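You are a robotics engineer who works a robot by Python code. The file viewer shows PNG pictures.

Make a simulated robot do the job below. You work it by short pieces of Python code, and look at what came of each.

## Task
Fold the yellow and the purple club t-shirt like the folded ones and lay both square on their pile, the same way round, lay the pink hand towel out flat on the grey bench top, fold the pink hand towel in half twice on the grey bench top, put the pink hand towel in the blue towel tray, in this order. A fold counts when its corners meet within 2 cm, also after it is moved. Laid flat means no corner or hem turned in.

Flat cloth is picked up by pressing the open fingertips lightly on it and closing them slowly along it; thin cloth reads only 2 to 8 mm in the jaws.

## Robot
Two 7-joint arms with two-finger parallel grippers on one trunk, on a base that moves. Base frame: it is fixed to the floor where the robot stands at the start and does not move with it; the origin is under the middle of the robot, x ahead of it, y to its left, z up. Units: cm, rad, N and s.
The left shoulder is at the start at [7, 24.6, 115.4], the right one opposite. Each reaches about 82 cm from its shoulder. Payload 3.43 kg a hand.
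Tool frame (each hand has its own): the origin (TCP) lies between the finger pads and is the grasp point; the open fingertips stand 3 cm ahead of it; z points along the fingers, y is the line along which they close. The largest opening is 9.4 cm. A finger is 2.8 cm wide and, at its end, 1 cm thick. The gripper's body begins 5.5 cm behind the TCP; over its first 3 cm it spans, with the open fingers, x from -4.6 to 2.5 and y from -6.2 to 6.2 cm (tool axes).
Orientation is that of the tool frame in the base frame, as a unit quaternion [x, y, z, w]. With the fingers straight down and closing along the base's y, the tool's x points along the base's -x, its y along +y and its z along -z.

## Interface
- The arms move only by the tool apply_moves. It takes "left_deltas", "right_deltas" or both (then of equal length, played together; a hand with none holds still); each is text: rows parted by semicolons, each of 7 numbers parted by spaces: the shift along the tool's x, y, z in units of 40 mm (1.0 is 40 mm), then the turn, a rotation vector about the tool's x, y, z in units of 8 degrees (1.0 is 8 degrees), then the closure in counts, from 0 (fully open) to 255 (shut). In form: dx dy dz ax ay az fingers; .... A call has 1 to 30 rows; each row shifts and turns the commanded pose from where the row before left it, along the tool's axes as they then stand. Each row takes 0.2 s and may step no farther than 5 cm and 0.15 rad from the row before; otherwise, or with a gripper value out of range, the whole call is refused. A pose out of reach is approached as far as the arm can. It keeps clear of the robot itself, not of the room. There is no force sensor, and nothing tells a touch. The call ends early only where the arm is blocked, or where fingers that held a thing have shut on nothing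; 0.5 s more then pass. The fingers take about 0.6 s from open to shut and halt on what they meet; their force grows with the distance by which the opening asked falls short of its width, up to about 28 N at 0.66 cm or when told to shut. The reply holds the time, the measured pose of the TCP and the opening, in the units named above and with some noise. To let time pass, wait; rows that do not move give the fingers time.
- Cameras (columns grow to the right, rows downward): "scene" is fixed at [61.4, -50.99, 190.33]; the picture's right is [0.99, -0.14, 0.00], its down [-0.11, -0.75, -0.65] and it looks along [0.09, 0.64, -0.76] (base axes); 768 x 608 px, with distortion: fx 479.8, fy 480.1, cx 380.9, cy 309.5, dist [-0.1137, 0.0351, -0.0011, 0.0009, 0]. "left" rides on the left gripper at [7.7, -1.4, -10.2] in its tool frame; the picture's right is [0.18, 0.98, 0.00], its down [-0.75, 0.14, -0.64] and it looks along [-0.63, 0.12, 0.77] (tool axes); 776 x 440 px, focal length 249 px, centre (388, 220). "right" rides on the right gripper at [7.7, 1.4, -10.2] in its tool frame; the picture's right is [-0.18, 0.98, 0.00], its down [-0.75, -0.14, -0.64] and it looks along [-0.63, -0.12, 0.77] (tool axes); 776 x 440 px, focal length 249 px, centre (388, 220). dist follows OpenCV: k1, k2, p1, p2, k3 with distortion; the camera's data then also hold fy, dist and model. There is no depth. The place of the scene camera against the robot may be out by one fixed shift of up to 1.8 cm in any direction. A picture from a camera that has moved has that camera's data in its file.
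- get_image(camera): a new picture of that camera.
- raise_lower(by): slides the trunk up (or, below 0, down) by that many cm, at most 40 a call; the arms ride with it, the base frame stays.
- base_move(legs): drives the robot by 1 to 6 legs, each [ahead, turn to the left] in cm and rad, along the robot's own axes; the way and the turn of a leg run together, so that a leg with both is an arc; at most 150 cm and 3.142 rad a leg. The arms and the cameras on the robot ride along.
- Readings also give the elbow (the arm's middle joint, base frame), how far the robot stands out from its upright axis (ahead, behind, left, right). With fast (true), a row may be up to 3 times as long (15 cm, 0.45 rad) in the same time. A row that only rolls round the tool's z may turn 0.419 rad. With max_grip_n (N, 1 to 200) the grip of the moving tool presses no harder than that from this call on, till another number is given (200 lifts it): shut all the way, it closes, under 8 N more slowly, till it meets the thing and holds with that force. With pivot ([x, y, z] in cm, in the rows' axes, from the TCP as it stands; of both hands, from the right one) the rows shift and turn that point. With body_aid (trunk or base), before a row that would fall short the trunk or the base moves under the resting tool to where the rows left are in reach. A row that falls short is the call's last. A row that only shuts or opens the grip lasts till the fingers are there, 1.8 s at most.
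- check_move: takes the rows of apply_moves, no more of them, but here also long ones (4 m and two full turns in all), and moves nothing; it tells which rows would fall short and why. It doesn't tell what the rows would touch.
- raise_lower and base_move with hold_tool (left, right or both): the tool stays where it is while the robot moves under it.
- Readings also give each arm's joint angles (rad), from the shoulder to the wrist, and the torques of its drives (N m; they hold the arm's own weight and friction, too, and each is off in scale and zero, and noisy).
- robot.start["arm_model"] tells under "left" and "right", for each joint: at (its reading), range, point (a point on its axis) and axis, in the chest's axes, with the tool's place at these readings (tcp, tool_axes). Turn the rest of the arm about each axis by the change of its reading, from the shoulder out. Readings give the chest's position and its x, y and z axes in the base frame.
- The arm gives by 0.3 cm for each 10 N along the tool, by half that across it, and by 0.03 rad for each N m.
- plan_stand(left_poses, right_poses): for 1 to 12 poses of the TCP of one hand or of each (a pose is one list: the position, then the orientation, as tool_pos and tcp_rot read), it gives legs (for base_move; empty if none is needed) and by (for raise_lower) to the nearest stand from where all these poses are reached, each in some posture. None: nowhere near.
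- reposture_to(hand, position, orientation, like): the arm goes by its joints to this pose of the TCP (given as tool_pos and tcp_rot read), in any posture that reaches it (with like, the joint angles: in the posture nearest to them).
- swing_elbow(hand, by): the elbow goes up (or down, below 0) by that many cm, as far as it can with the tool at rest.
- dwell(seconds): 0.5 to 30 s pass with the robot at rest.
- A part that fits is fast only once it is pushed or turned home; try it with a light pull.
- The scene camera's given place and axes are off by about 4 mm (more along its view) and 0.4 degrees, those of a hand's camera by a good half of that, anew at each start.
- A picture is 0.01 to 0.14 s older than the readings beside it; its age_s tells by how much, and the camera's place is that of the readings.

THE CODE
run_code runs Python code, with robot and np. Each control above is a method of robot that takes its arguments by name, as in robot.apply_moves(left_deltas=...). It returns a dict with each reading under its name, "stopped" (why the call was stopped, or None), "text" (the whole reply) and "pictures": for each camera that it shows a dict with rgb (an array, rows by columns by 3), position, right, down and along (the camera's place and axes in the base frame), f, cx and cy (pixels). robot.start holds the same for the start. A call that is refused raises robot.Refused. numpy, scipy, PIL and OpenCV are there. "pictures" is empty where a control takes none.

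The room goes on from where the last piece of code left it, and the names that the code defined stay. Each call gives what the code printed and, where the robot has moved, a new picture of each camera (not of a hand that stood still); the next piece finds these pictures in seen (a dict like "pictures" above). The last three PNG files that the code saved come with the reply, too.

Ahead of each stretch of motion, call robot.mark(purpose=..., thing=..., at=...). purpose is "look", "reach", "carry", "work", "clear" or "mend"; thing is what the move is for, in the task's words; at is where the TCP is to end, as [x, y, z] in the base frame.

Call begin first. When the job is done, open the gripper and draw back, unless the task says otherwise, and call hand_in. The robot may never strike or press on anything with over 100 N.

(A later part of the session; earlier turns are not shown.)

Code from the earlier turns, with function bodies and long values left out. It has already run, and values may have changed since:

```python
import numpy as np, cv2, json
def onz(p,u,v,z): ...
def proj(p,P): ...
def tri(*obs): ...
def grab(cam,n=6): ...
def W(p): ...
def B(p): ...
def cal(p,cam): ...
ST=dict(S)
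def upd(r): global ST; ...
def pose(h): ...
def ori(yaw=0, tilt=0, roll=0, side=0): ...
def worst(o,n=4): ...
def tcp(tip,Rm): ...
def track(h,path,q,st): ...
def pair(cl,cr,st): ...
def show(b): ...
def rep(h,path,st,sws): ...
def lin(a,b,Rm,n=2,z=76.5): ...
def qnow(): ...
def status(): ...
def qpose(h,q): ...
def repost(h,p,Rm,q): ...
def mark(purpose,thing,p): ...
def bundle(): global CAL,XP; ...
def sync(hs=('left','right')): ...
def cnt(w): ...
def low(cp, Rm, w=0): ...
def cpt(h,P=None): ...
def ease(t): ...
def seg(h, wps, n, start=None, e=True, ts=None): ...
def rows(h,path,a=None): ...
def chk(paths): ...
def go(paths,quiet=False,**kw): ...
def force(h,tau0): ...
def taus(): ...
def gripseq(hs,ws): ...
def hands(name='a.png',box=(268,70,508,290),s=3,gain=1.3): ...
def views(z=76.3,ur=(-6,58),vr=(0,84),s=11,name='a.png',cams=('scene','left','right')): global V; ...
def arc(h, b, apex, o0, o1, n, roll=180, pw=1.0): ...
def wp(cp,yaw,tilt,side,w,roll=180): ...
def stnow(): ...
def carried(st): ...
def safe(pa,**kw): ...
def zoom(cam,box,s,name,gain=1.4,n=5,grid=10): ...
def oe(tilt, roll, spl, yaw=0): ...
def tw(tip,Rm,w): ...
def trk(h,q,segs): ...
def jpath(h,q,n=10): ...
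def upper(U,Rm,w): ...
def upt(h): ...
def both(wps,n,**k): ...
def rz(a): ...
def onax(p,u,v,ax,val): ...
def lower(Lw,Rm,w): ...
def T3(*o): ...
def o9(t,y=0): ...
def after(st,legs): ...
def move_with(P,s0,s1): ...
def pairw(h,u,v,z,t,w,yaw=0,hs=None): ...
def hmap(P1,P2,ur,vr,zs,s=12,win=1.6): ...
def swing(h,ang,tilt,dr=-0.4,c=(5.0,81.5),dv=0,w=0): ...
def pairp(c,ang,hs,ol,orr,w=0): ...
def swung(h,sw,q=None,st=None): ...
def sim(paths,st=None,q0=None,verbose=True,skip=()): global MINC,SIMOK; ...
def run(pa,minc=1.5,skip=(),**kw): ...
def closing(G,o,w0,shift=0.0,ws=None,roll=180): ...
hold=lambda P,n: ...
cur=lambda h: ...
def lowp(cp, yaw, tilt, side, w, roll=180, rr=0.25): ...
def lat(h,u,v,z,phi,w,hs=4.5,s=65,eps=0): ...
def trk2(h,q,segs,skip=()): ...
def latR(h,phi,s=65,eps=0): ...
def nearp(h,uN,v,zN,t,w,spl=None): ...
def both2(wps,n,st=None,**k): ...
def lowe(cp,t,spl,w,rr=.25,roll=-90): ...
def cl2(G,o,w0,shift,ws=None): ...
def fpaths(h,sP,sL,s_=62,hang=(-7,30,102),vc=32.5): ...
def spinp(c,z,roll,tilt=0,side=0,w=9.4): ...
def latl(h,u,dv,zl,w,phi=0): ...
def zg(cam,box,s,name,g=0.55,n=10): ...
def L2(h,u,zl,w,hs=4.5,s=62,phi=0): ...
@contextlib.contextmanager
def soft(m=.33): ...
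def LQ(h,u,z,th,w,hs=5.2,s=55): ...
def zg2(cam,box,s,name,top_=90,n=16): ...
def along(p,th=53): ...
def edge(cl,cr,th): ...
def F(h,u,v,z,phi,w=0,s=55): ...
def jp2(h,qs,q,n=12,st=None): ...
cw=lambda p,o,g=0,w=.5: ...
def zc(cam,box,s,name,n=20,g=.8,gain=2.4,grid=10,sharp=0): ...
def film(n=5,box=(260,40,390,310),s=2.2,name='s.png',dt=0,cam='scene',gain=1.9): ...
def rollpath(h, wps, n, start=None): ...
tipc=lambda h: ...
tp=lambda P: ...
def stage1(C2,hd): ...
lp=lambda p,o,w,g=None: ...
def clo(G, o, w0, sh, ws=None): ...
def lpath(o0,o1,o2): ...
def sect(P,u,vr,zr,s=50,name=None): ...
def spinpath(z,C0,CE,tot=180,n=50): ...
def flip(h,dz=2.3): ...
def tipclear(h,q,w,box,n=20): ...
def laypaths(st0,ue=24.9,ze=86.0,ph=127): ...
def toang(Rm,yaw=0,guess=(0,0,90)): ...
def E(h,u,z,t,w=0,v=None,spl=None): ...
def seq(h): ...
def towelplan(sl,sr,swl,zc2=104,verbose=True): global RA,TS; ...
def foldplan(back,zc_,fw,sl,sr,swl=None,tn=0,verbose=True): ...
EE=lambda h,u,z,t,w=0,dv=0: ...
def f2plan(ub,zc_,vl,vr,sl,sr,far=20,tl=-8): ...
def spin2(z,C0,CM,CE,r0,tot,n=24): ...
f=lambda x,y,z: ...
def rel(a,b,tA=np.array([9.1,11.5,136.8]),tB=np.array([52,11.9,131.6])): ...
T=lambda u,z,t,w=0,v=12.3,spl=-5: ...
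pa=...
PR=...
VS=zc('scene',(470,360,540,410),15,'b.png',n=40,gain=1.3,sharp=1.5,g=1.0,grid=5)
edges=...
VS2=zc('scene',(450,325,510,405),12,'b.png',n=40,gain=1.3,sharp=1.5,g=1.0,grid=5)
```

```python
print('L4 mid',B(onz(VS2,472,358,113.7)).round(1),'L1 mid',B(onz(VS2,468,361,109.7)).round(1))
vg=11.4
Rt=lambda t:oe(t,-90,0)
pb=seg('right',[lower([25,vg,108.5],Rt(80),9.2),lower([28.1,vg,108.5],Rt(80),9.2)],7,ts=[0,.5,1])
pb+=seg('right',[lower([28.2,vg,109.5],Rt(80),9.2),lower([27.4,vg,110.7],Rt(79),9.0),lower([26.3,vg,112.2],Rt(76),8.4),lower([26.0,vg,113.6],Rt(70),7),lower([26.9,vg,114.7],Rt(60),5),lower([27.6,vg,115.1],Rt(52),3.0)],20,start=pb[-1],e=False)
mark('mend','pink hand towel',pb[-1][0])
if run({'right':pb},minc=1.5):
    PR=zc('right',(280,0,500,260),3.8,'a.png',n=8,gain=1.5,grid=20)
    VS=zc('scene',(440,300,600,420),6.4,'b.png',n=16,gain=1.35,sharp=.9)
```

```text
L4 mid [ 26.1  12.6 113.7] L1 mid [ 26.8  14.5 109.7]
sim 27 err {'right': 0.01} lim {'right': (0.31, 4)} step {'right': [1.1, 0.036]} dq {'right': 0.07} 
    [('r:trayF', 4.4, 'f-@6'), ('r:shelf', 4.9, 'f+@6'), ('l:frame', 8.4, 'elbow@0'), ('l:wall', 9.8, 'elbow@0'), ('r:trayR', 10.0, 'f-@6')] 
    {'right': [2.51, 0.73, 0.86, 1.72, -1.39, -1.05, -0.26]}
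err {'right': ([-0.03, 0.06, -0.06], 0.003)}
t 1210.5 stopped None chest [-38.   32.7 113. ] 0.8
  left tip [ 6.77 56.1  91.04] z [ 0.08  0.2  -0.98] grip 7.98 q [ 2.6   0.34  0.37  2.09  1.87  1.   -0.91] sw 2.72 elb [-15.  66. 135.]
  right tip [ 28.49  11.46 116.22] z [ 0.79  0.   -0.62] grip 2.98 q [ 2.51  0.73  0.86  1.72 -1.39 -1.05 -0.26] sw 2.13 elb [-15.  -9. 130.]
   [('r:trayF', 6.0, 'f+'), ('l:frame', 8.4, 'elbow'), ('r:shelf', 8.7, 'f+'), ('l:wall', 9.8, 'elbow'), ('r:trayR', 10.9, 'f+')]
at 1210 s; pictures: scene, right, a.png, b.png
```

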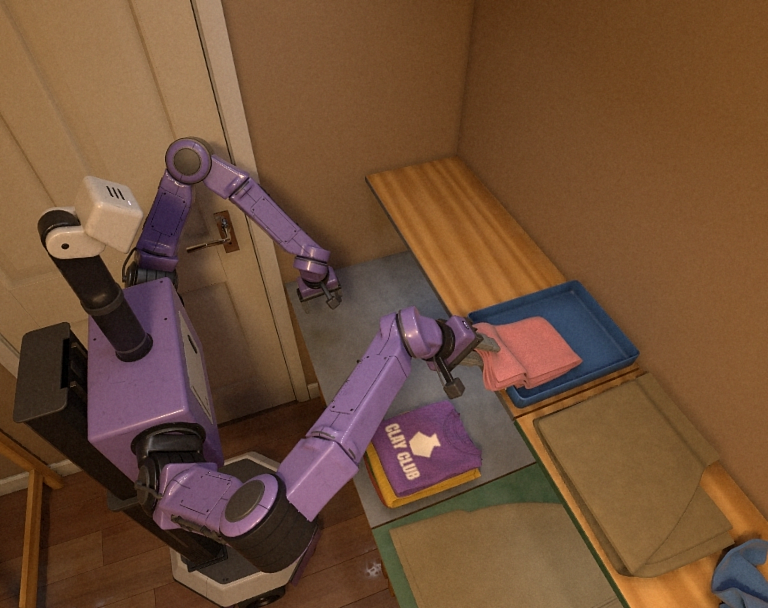

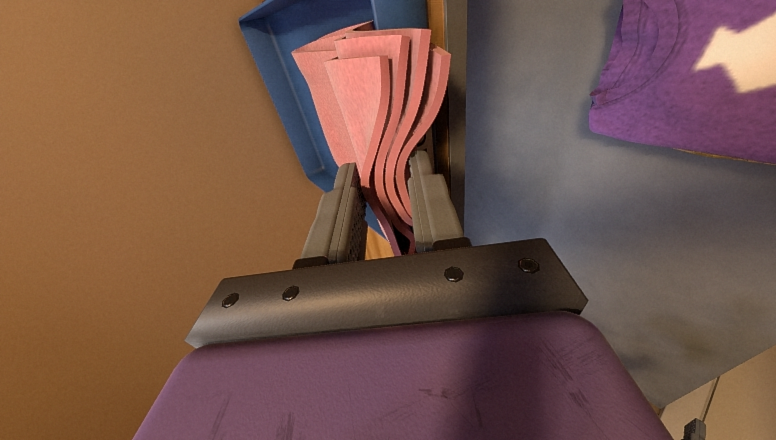

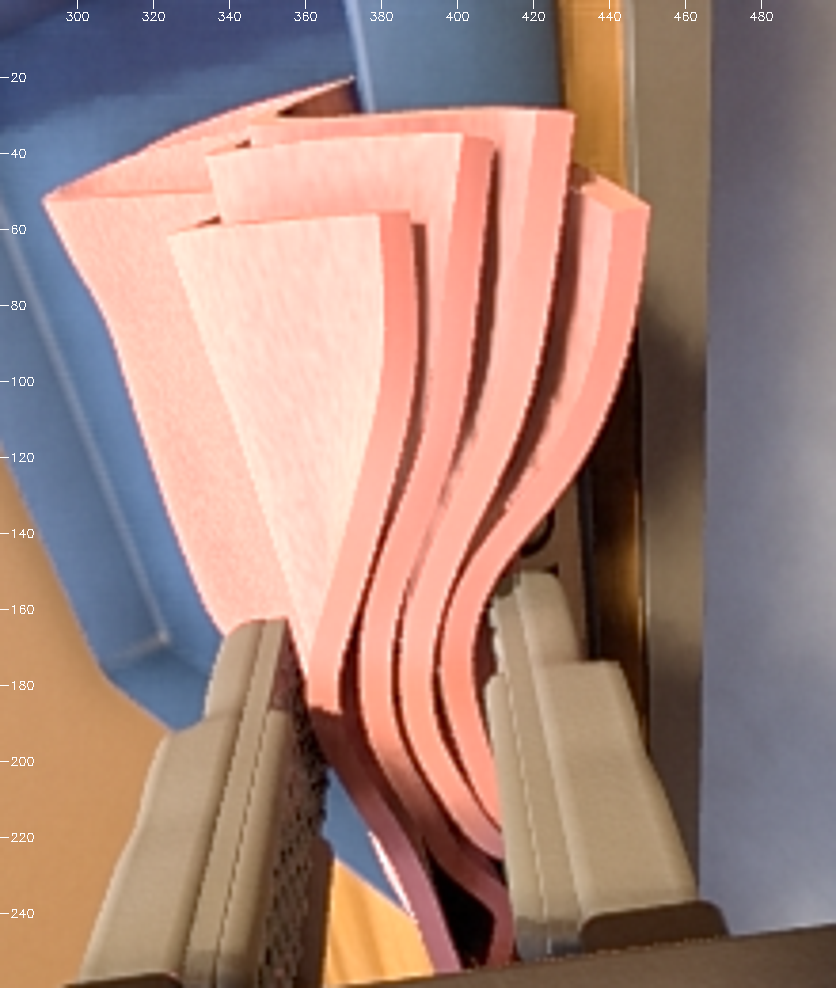

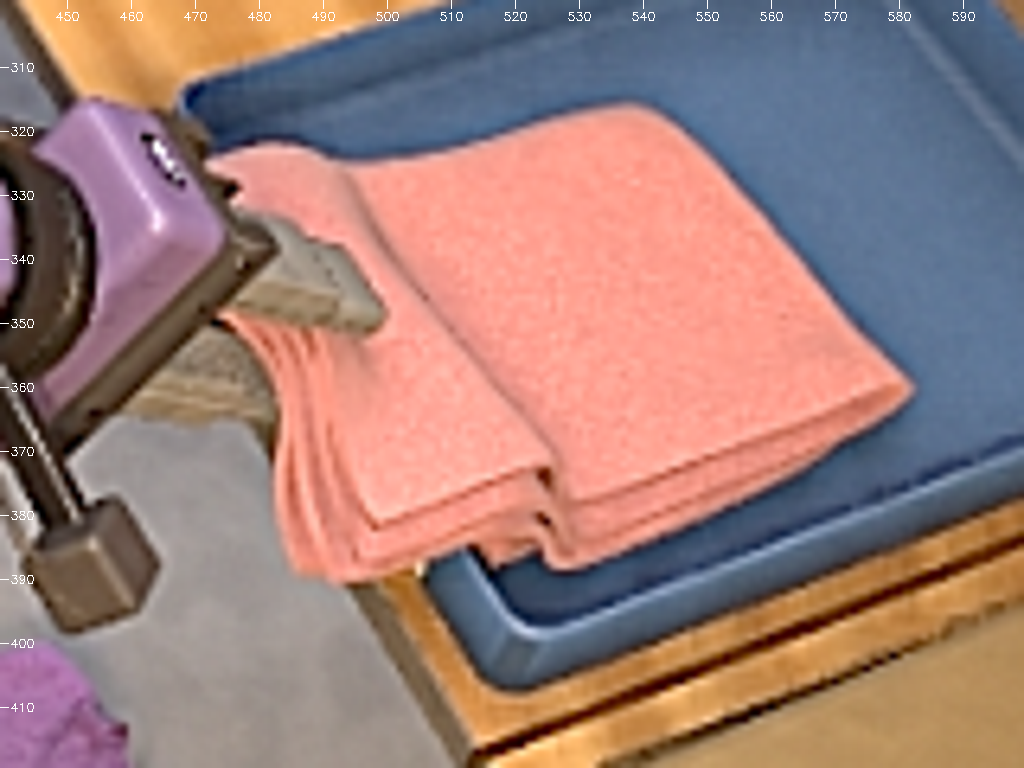

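```python
VS=zc('scene',(465,335,525,400),15,'b.png',n=40,gain=1.3,sharp=1.5,g=1.0,grid=5)
p,Rm=pose('right'); tip=p+3*Rm[:,2]
for nm,a,b in(('L4',(383,56),(497.7,381.3)),('L3',(404,36),(495,387)),('L2',(426,29),(492,390)),('L1',(445,54),(486,389))):
    X,e=tri((PR,*a),(VS,*b)); X=B(X); print(nm,X.round(2),e,'depth',round(float((tip-X)@Rm[:,2]),2))
for nm,a in(('L4',(366,175)),('L3',(379,172)),('L2',(389.5,170)),('L1',(400,168))):
    out=[]
    for v in(9.5,10,10.5,11):
        X=onax(PR,*a,1,v); out.append((v,round(float((tip-X)@Rm[:,2]),1),proj(VS,W(X)).round(1).tolist()))
    print(nm,out)
```

```text
L4 [ 27.     5.13 115.95] [0.0, 0.0] depth 1.0
L3 [ 26.28   4.59 115.29] [0.02, 0.02] depth 1.16
L2 [ 25.79   4.55 114.6 ] [0.01, 0.01] depth 1.12
L1 [ 25.09   5.37 114.26] [0.1, 0.1] depth 1.47
L4 [(9.5, 2.7, [486.8, 355.6]), (10, 1.7, [489.1, 353.4]), (10.5, 0.8, [491.4, 351.3]), (11, -0.1, [493.6, 349.3])]
L3 [(9.5, 2.6, [484.7, 357.9]), (10, 1.7, [486.8, 355.9]), (10.5, 0.7, [488.9, 354.0]), (11, -0.2, [490.9, 352.1])]
L2 [(9.5, 2.6, [482.9, 359.7]), (10, 1.6, [484.9, 357.8]), (10.5, 0.7, [486.8, 356.1]), (11, -0.2, [488.7, 354.3])]
L1 [(9.5, 2.5, [481.1, 361.4]), (10, 1.6, [482.9, 359.8]), (10.5, 0.7, [484.7, 358.1]), (11, -0.2, [486.5, 356.5])]
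at 1210 s; pictures: b.png
```

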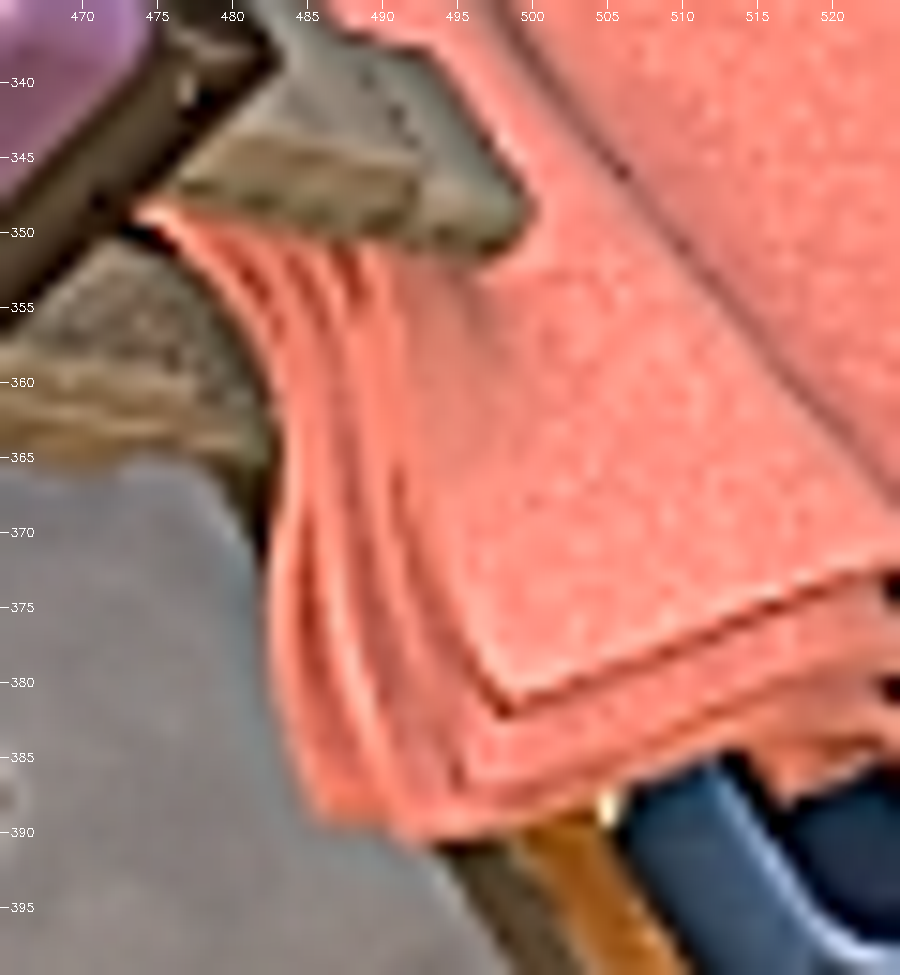

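```python
Lw=np.array([27.6,vg,115.1]); R52=Rt(52)
pc=[lower(Lw,R52,w) for w in(2.4,1.8,1.3)]; pc+=[(lower(Lw,R52,1.1)[0],R52,0)]*3
if run({'right':pc},minc=1.5,quiet=True):
    print('grip',ST['right_grip_width']); PR=zc('right',(280,0,500,260),3.8,'a.png',n=6,gain=1.5,grid=20)
s0=stnow()
up=seg('right',[T(32,122,55,spl=0,v=11.6),T(37,129,58,spl=0,v=11.8),T(40,133.5,62,spl=0,v=12)],16)
with soft():
    q=sim({'right':up})
    for fw,zc_ in((13,113),(13,119),(12,119),(10,122)):
        s1=after(s0,[[fw,0]])[:3]+(zc_,); print('==',fw,zc_,np.round(s1,1))
        lay=seg('right',[T(53.5,133,68,spl=2,v=12),T(55.6,131.5,70,spl=3,v=12),T(55.6,129.6,70,spl=3,v=12),T(50,127,62,spl=1),T(43,121.5,48,spl=0),T(37,116,30,spl=0),T(33.8,113,15,spl=0),T(32.5,119,15,3,spl=0)],50,start=move_with(up[-1],s0,s1))
        sim({'right':lay},s1,q,skip=('r:shelf',))
```

```text
sim 6 err {'right': 0} lim {'right': (0.45, 1)} step {'right': [0.3, 0]} dq {'right': 0.01} 
    [('r:trayF', 6.1, 'f+@0'), ('l:frame', 8.4, 'elbow@0'), ('r:shelf', 8.6, 'f+@3'), ('l:wall', 9.8, 'elbow@0'), ('r:trayR', 11.0, 'f+@0')] 
    {'right': [2.52, 0.74, 0.85, 1.76, -1.42, -1.04, -0.23]}
grip 0.99
sim 16 err {'right': 0.01} lim {'right': (0.45, 1)} step {'right': [1.8, 0.019]} dq {'right': 0.09} 
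    [('r:trayF', 6.1, 'f+@1'), ('l:frame', 8.4, 'elbow@0'), ('r:shelf', 8.8, 'f+@0'), ('l:wall', 9.8, 'elbow@0'), ('r:trayR', 11.0, 'f+@1')] 
    {'right': [2.3, 0.32, 1.1, 0.78, -1.11, -1.09, -0.78]}
== 13 113 [-25.   32.9   0.8 113. ]
sim 50 err {'right': 0.01} lim {'right': (0.42, 1)} step {'right': [1.1, 0.042]} dq {'right': 0.06} 
    [('r:trayF', 1.7, 'f+@39'), ('l:shelf', 5.6, 'body-@0'), ('r:back', 5.7, 'f-@8'), ('l:frame', 7.7, 'elbow@0'), ('r:trayL', 8.6, 'f+@39')] 
    {'right': [2.54, 0.55, 0.91, 1.36, -0.38, -1.81, -0.41]}
== 13 119 [-25.   32.9   0.8 119. ]
sim 50 err {'right': 0.01} lim {'right': (0.45, 1)} step {'right': [1.5, 0.046]} dq {'right': 0.06} 
    [('r:trayF', 1.7, 'f+@40'), ('l:shelf', 3.9, 'body-@0'), ('r:back', 5.7, 'f-@12'), ('l:frame', 7.7, 'elbow@0'), ('r:trayL', 8.6, 'f+@40')] 
    {'right': [2.51, 0.61, 0.86, 1.52, -0.51, -1.63, -0.42]}
== 12 119 [-26.   32.8   0.8 119. ]
sim 50 err {'right': 0.01} lim {'right': (0.48, 1)} step {'right': [1.4, 0.046]} dq {'right': 0.06} 
    [('r:trayF', 1.7, 'f+@40'), ('l:shelf', 4.9, 'body-@0'), ('r:back', 5.7, 'f-@12'), ('l:frame', 7.7, 'elbow@0'), ('r:trayL', 8.6, 'f+@40')] 
    {'right': [2.48, 0.59, 0.87, 1.47, -0.51, -1.64, -0.43]}
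== 10 122 [-28.   32.8   0.8 122. ]
sim 50 err {'right': 0.01} lim {'right': (0.57, 1)} step {'right': [1.6, 0.047]} dq {'right': 0.08} 
    [('r:trayF', 1.8, 'f+@40'), ('r:back', 5.7, 'f-@14'), ('l:shelf', 7.0, 'body-@0'), ('l:frame', 7.7, 'elbow@0'), ('r:trayL', 8.6, 'f+@40')] 
    {'right': [2.4, 0.57, 0.88, 1.43, -0.57, -1.57, -0.47]}
at 1212 s; pictures: scene, right, a.png
```

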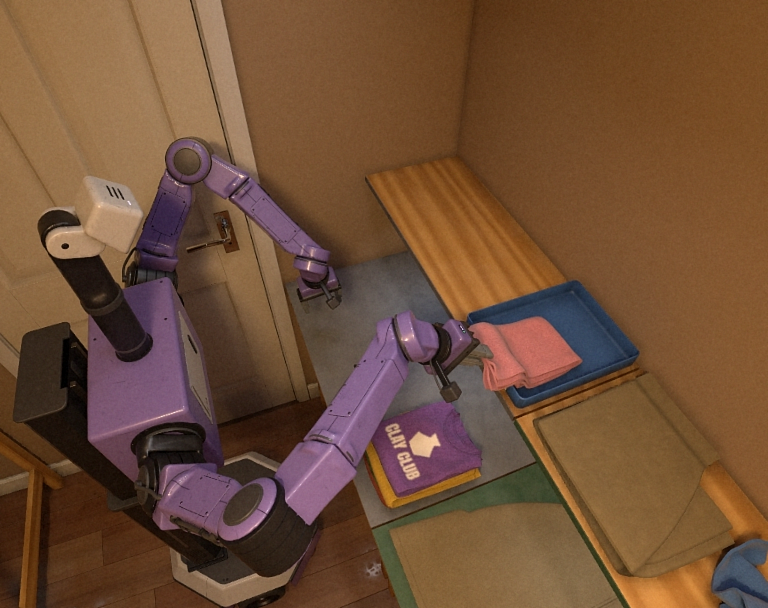

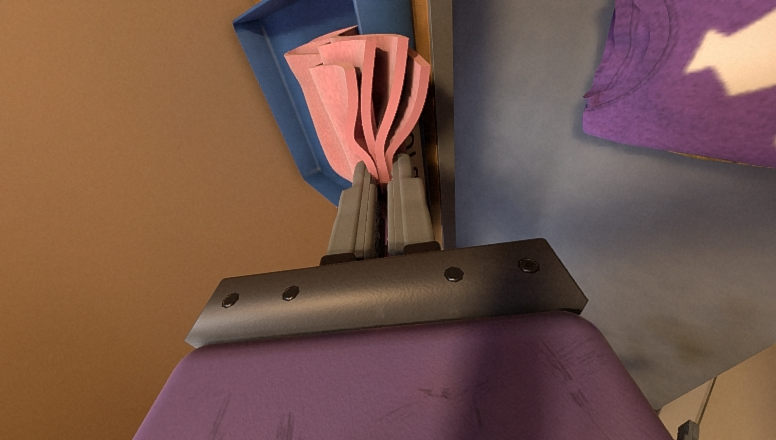

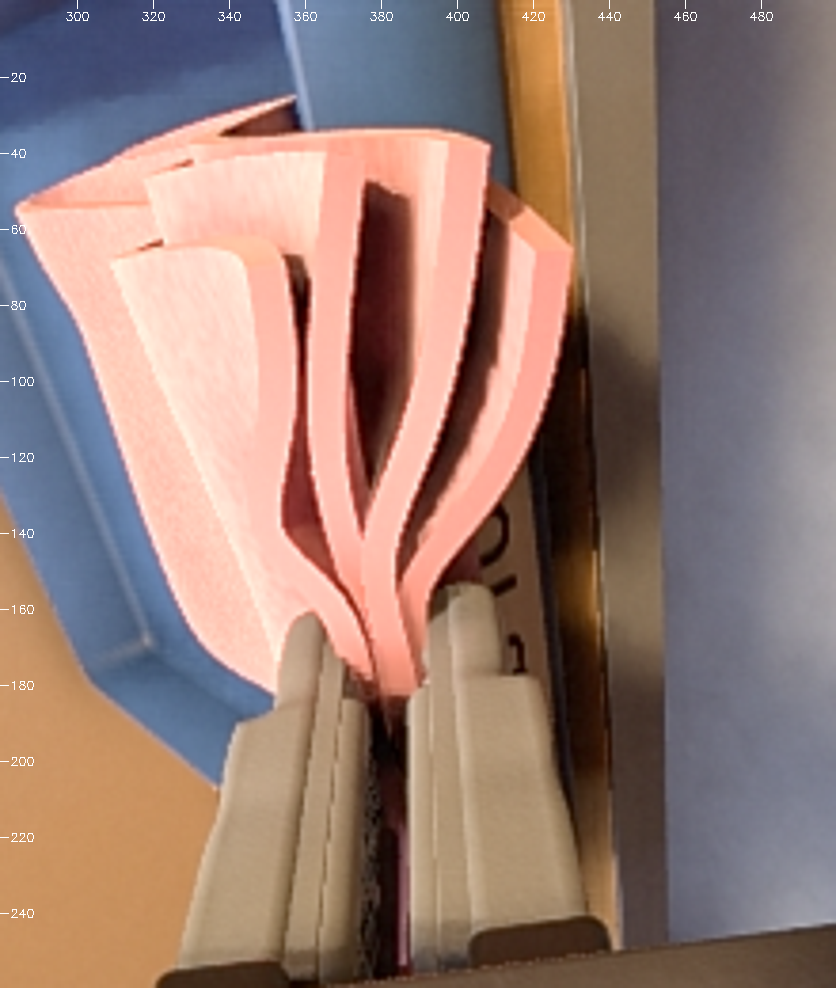

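```python
up=seg('right',[T(32,122,55,spl=0,v=11.6),T(36.5,129,58,spl=0,v=11.8),T(38.5,133.6,62,spl=1,v=12)],16)
mark('mend','pink hand towel',[49,12,135])
if run({'right':up},minc=1.5,quiet=True):
    print('grip',ST['right_grip_width'])
    VA=zc('scene',(470,220,640,420),4.6,'a.png',n=3,gain=1.35,sharp=.4)
    if ST['right_grip_width']>.8:
        upd(robot.base_move(legs=[[13,0]])); upd(robot.dwell(seconds=1.5)); sync(); status()
        VS=zc('scene',(510,200,680,400),4.6,'b.png',n=4,gain=1.35,sharp=.4)
```

```text
sim 16 err {'right': 0.01} lim {'right': (0.45, 1)} step {'right': [1.8, 0.019]} dq {'right': 0.08} 
    [('r:trayF', 6.1, 'f+@2'), ('l:frame', 8.4, 'elbow@0'), ('r:shelf', 8.8, 'f+@0'), ('l:wall', 9.8, 'elbow@0'), ('r:trayR', 11.0, 'f+@1')] 
    {'right': [2.35, 0.39, 1.09, 0.91, -1.13, -1.08, -0.73]}
grip 0.98
t 1220.0 stopped None chest [-24.9  32.8 113. ] 0.8
  left tip [19.88 56.29 91.02] z [ 0.08  0.2  -0.98] grip 7.98 q [ 2.6   0.34  0.37  2.09  1.87  1.   -0.91] sw 2.72 elb [ -2.  67. 135.]
  right tip [ 51.62  12.18 133.42] z [ 0.88  0.01 -0.47] grip 0.98 q [ 2.35  0.39  1.08  0.91 -1.13 -1.08 -0.73] sw 2.08 elb [  3.   0. 132.]
   [('l:shelf', 5.6, 'body-'), ('l:frame', 7.7, 'elbow'), ('r:back', 9.0, 'f-'), ('l:wall', 9.6, 'elbow'), ('l:handle', 12.4, 'sh')]
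at 1221 s; pictures: scene, right, left, a.png, b.png
```

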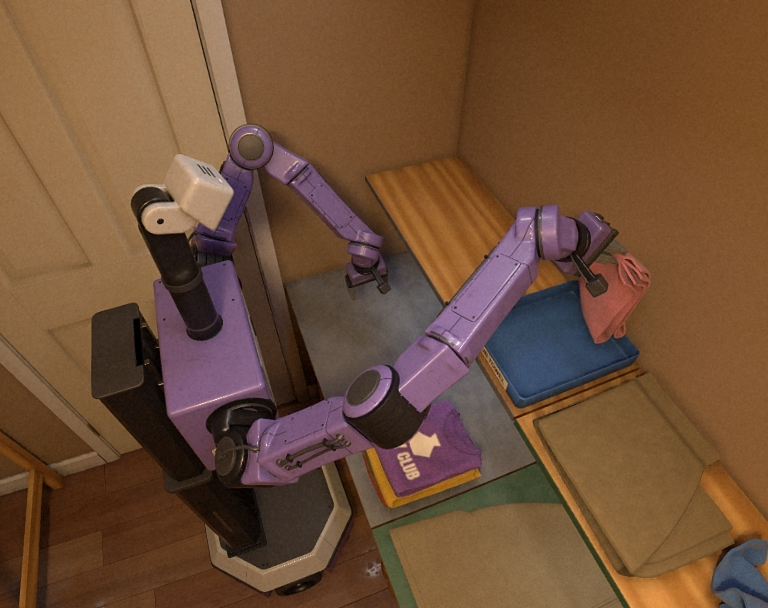

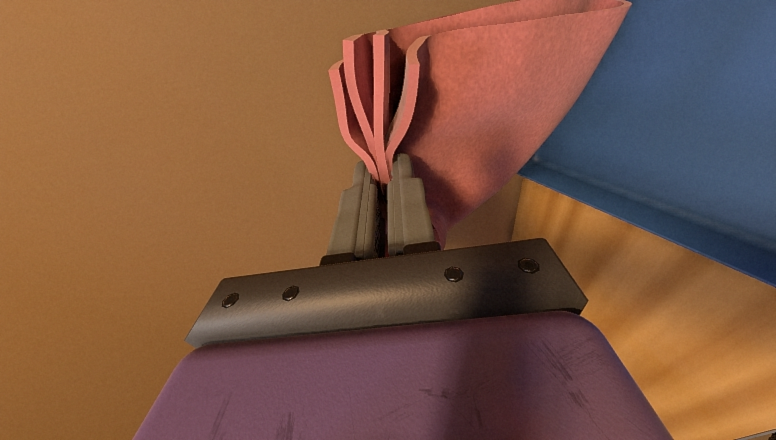

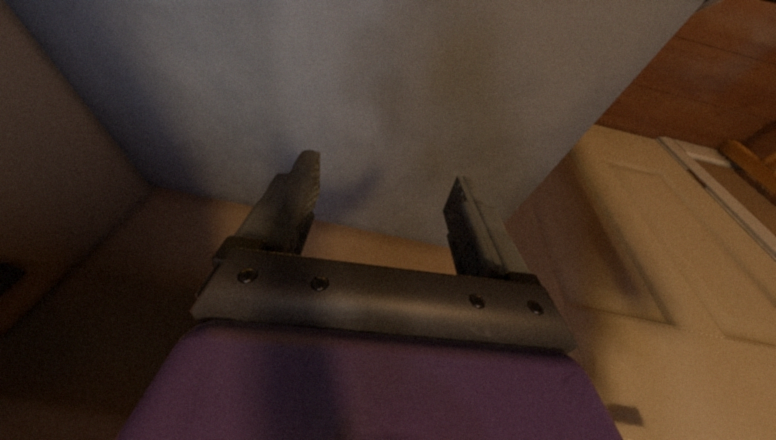

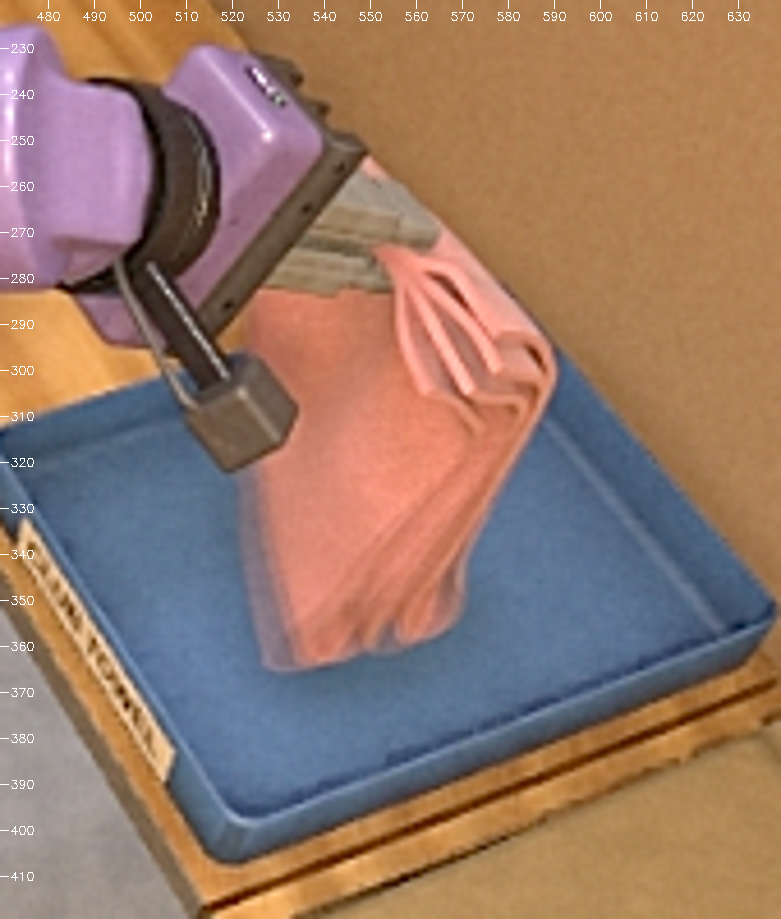

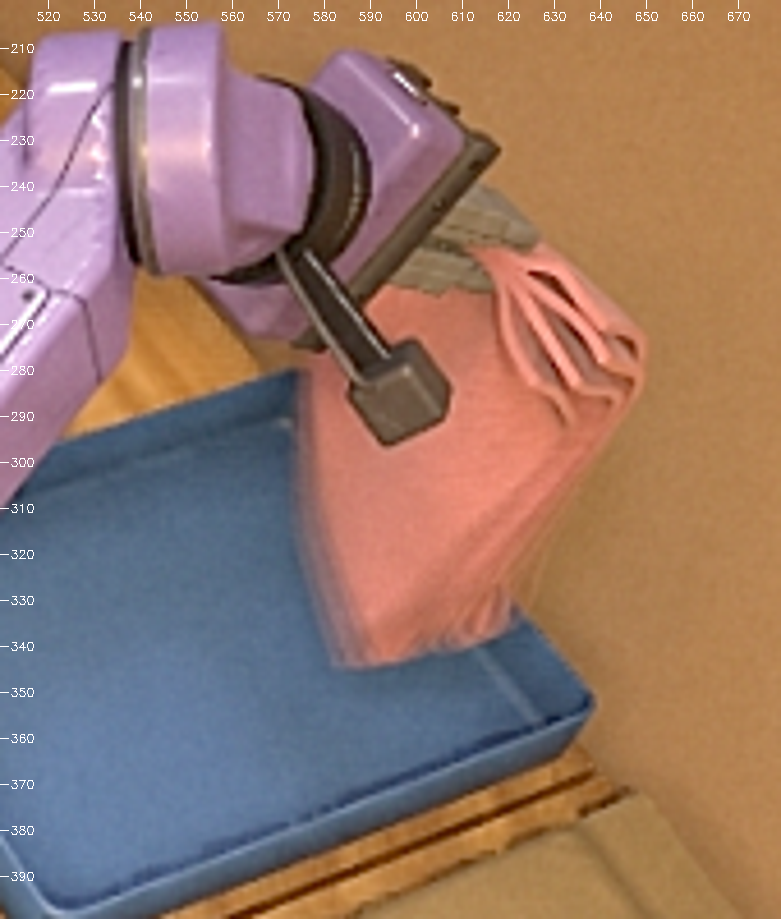

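```python
upd(robot.dwell(seconds=5))
for i in range(4):
    P=cal(grab('right',1),'right'); a=P['rgb'][0:30,560:700].astype(int); m=(a[...,0]-a[...,2]>25); print(ST['time'],560+np.where(m.any(0))[0].max())
VS=zc('scene',(560,240,660,360),9,'a.png',n=8,gain=1.35,sharp=.6)
PR=zc('right',(300,0,700,260),2.8,'b.png',n=4,gain=1.4,grid=20)
```

```text
1229.1 652
1229.1 652
1229.1 653
1229.1 652
at 1229 s; pictures: scene, a.png, b.png
```

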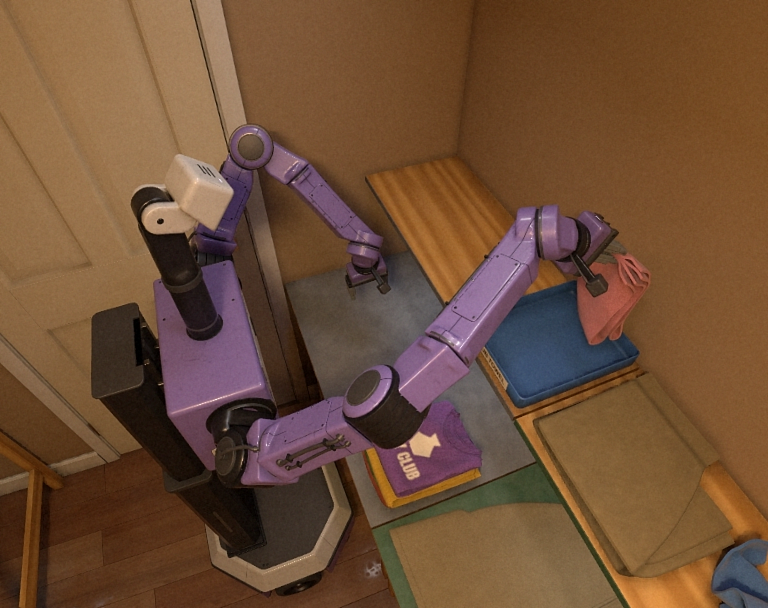

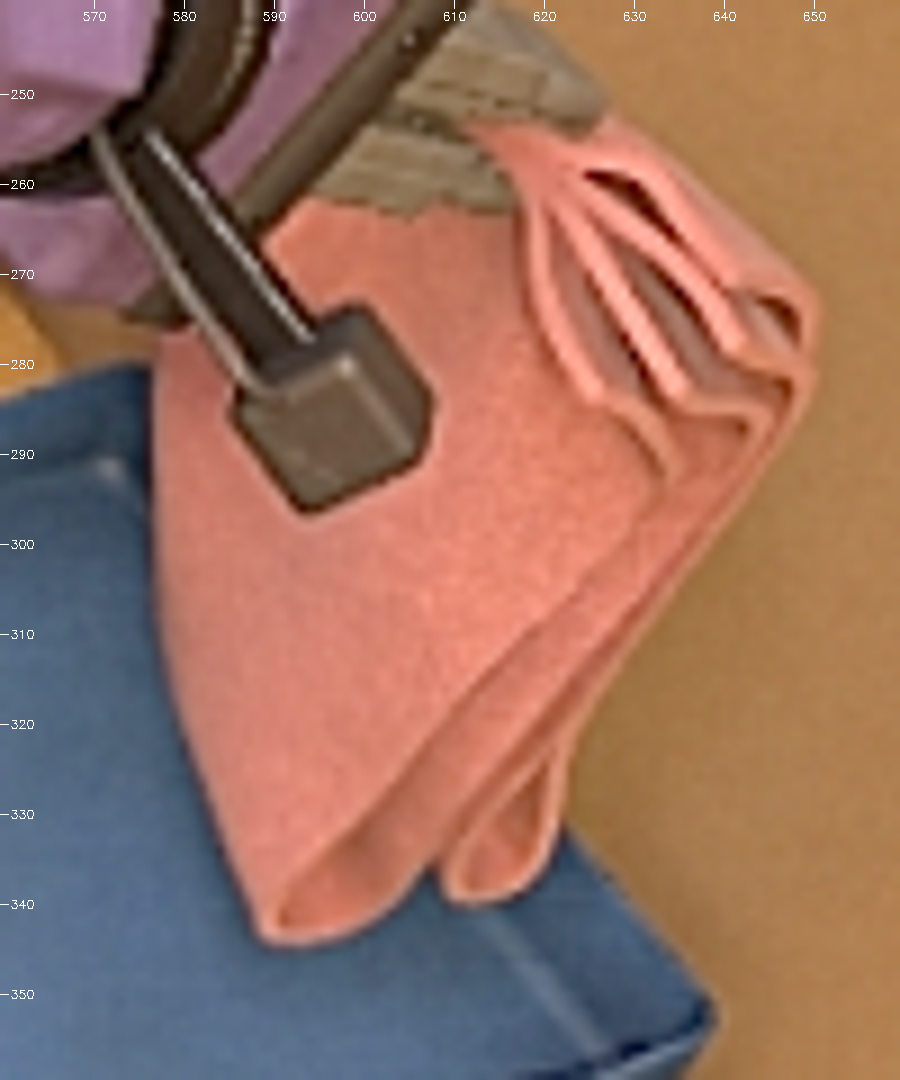

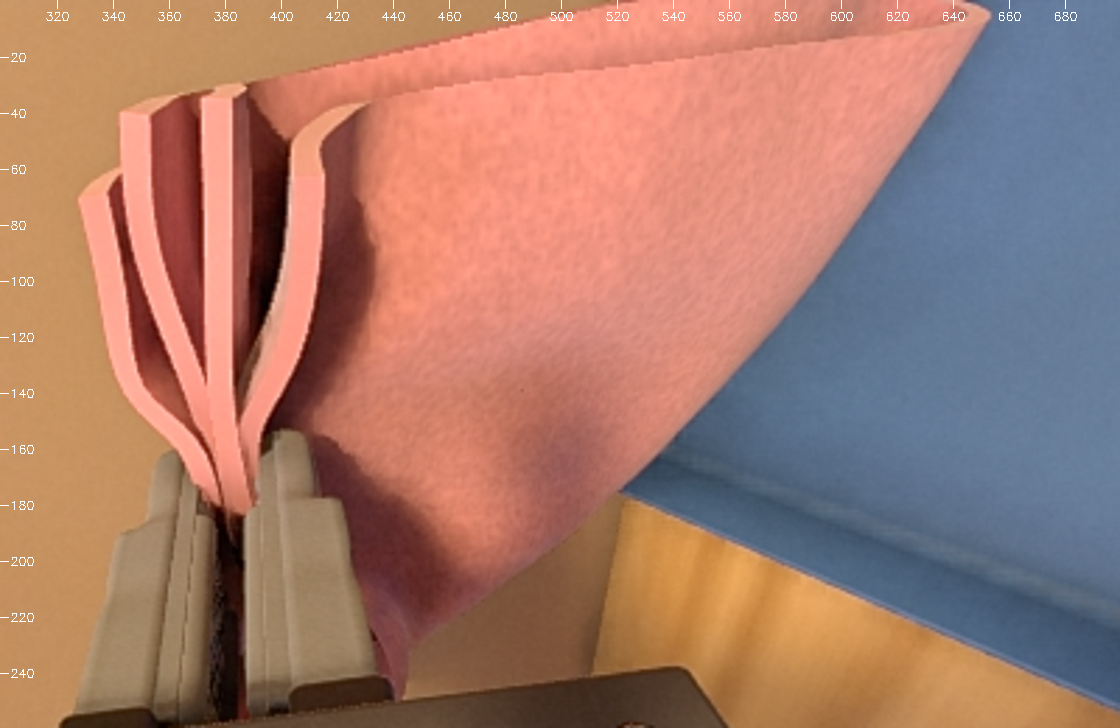

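```python
X,e=tri((PR,651,5),(VS,589.5,343.3)); print(B(X).round(2),e)
for v in(5,5.5,6,6.5,7): print(v,onax(VS,595,344,1,v).round(1),onax(VS,613,340,1,v).round(1),onax(PR,651,5,1,v).round(1))
```

```text
[ 50.22   7.49 112.87] [0.08, 0.08]
5 [ 48.2   5.  116.8] [ 53.1   5.  115.7] [ 41.7   5.  132.6]
5.5 [ 49.    5.5 115.8] [ 53.9   5.5 114.6] [ 43.4   5.5 128.7]
6 [ 49.8   6.  114.7] [ 54.8   6.  113.5] [ 45.    6.  124.9]
6.5 [ 50.6   6.5 113.7] [ 55.7   6.5 112.5] [ 46.7   6.5 121. ]
7 [ 51.4   7.  112.6] [ 56.6   7.  111.4] [ 48.4   7.  117.1]
at 1229 s; pictures: none, as the robot has not moved
```

```python
p1=seg('right',[T(55.2,132.9,63,spl=1,v=11.3)],9)
mark('carry','pink hand towel',[32.5,11.5,116])
if run({'right':p1},minc=2,quiet=True):
    upd(robot.dwell(seconds=1.5))
    VS=zc('scene',(565,240,675,365),8.4,'a.png',n=8,gain=1.35,sharp=.6)
    PR=zc('right',(300,0,740,260),2.6,'b.png',n=4,gain=1.4,grid=20)
```

```text
sim 9 err {'right': 0.01} lim {'right': (0.61, 4)} step {'right': [0.5, 0.003]} dq {'right': 0.04} 
    [('r:back', 5.5, 'f-@8'), ('l:shelf', 5.6, 'body-@0'), ('l:frame', 7.7, 'elbow@0'), ('l:wall', 9.6, 'elbow@0'), ('l:handle', 12.4, 'sh@0')] 
    {'right': [2.23, 0.28, 1.13, 0.65, -1.09, -1.04, -0.89]}
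at 1233 s; pictures: scene, right, a.png, b.png
```

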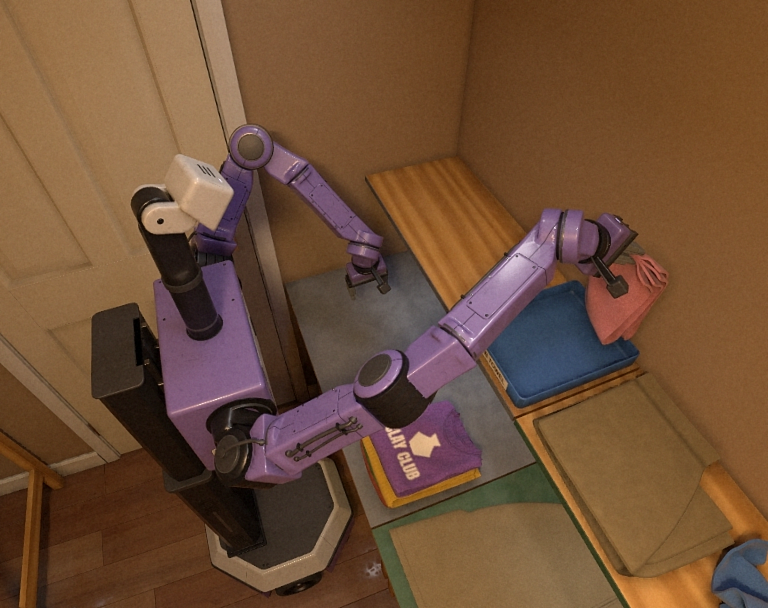

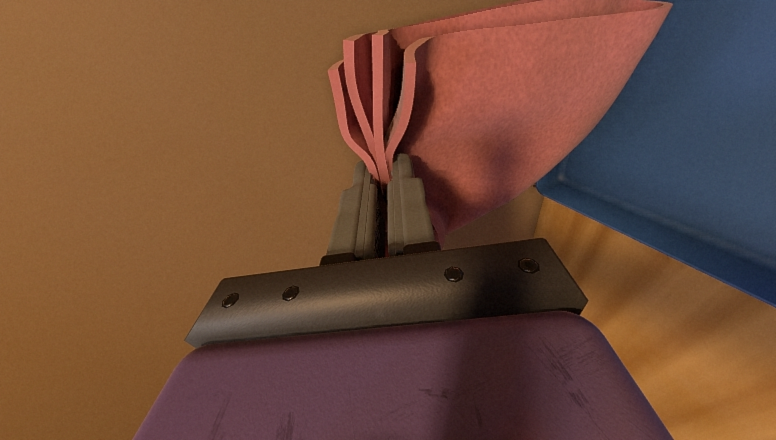

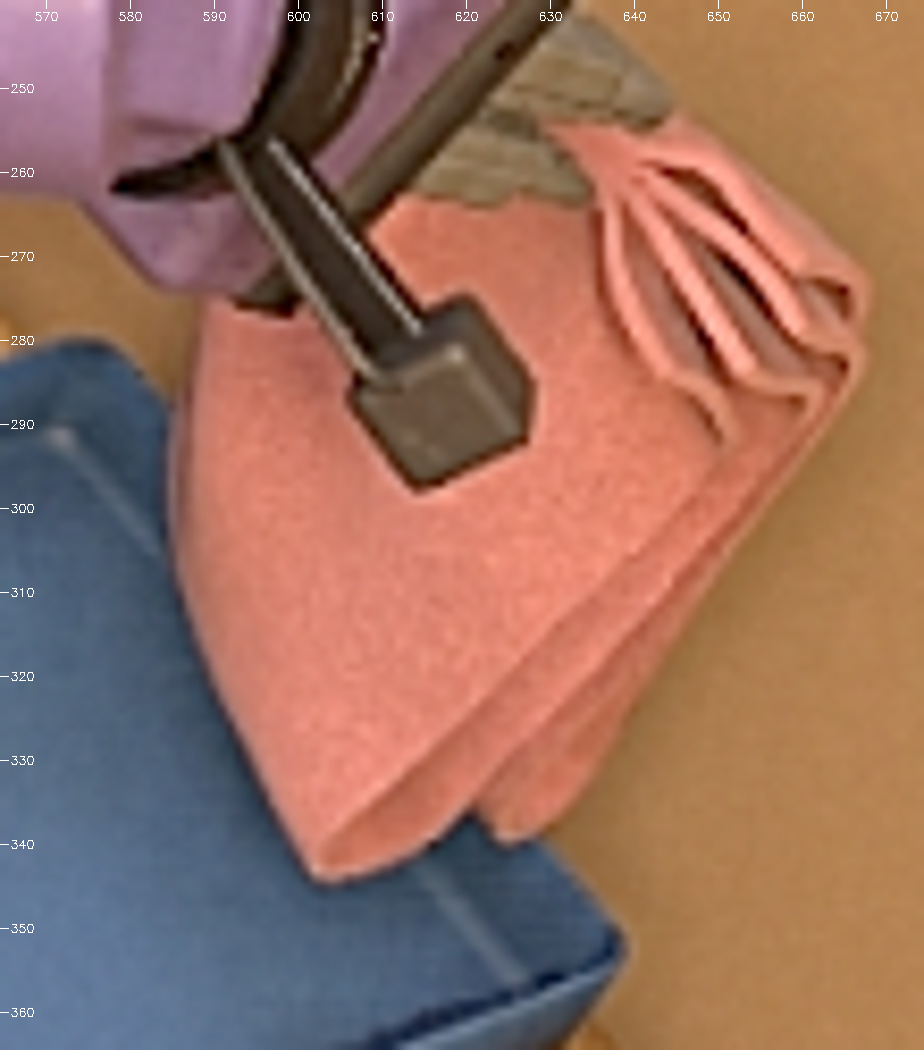

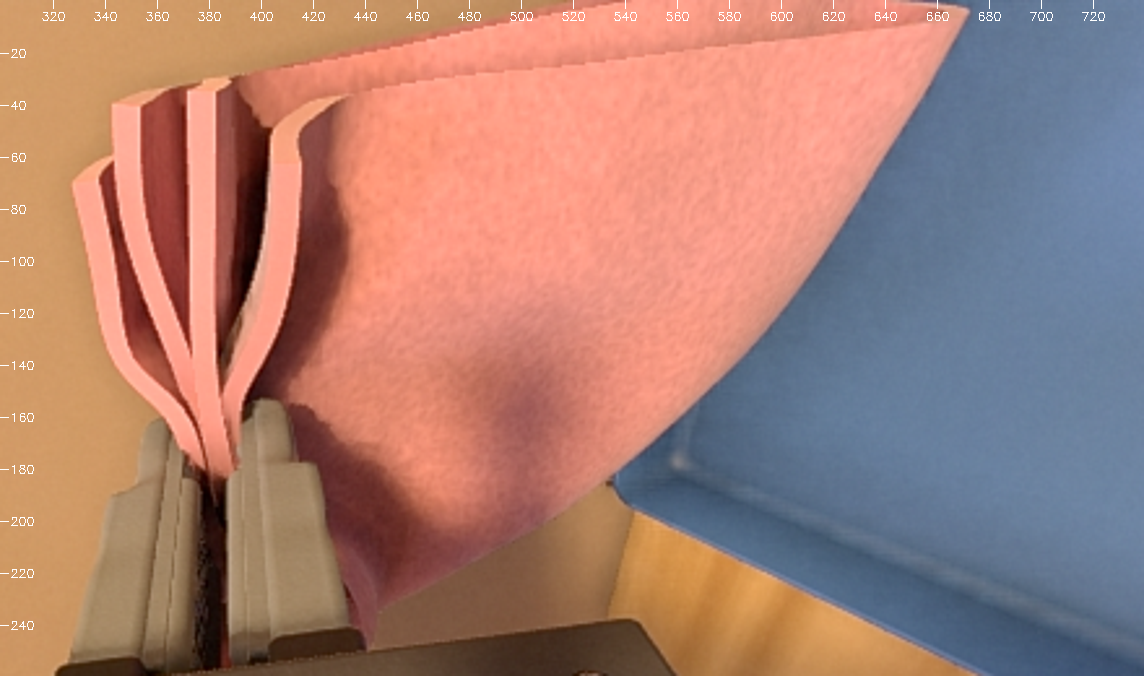

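```python
X,e=tri((PR,670,3),(VS,602.7,343.8)); print(B(X).round(2),e)
print([onax(VS,609,343,1,v).round(1) for v in(6,6.5,7)],[onax(VS,625,339.5,0,u).round(1) for u in(56.5,57.3)])
Tl=lambda u,z,t,w=0,v=11.3:T(u,z,t,w,spl=0,v=v)
lay1=seg('right',[Tl(55.2,131.3,62),Tl(53,130.2,59),Tl(49,127.8,54),Tl(44,123.3,48)],16,ts=[0,.14,.32,.6,1])
with soft(): sim({'right':lay1},skip=('r:shelf',))
```

```text
[ 53.04   6.6  112.43] [0.09, 0.09]
[array([ 54.1,   6. , 112.9]), array([ 55. ,   6.5, 111.8]), array([ 55.9,   7. , 110.7])] [array([ 56.5,   4.8, 114.4]), array([ 57.3,   5.2, 113.5])]
sim 16 err {'right': 0.01} lim {'right': (0.49, 1)} step {'right': [1.3, 0.026]} dq {'right': 0.08} 
    [('r:back', 5.4, 'f-@2'), ('l:shelf', 5.6, 'body-@0'), ('l:frame', 7.7, 'elbow@0'), ('l:wall', 9.6, 'elbow@0'), ('r:trayF', 11.1, 'body+@15')] 
    {'right': [2.47, 0.61, 0.97, 1.39, -1.07, -1.22, -0.5]}
at 1233 s; pictures: none, as the robot has not moved
```

```python
lay1=seg('right',[T(55.2,131.3,62,spl=0,v=10.8),T(53.2,130.1,59,spl=0,v=10.8),T(49,127.6,54,spl=-1,v=11),T(43.5,122.6,48,spl=-2,v=11.3)],18,ts=[0,.16,.33,.6,1])
if run({'right':lay1},minc=2,skip=('r:shelf',),quiet=True):
    VS=zc('scene',(500,270,650,400),6.6,'a.png',n=12,gain=1.35,sharp=.7)
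    PR=zc('right',(280,0,600,260),3.2,'b.png',n=4,gain=1.5,grid=20)
```

```text
sim 18 err {'right': 0.01} lim {'right': (0.47, 1)} step {'right': [1.3, 0.024]} dq {'right': 0.07} 
    [('r:back', 5.4, 'f-@3'), ('l:shelf', 5.6, 'body-@0'), ('l:frame', 7.7, 'elbow@0'), ('l:wall', 9.6, 'elbow@0'), ('r:trayF', 10.2, 'body+@17')] 
    {'right': [2.49, 0.6, 0.94, 1.43, -1.1, -1.22, -0.45]}
at 1237 s; pictures: scene, right, a.png, b.png
```

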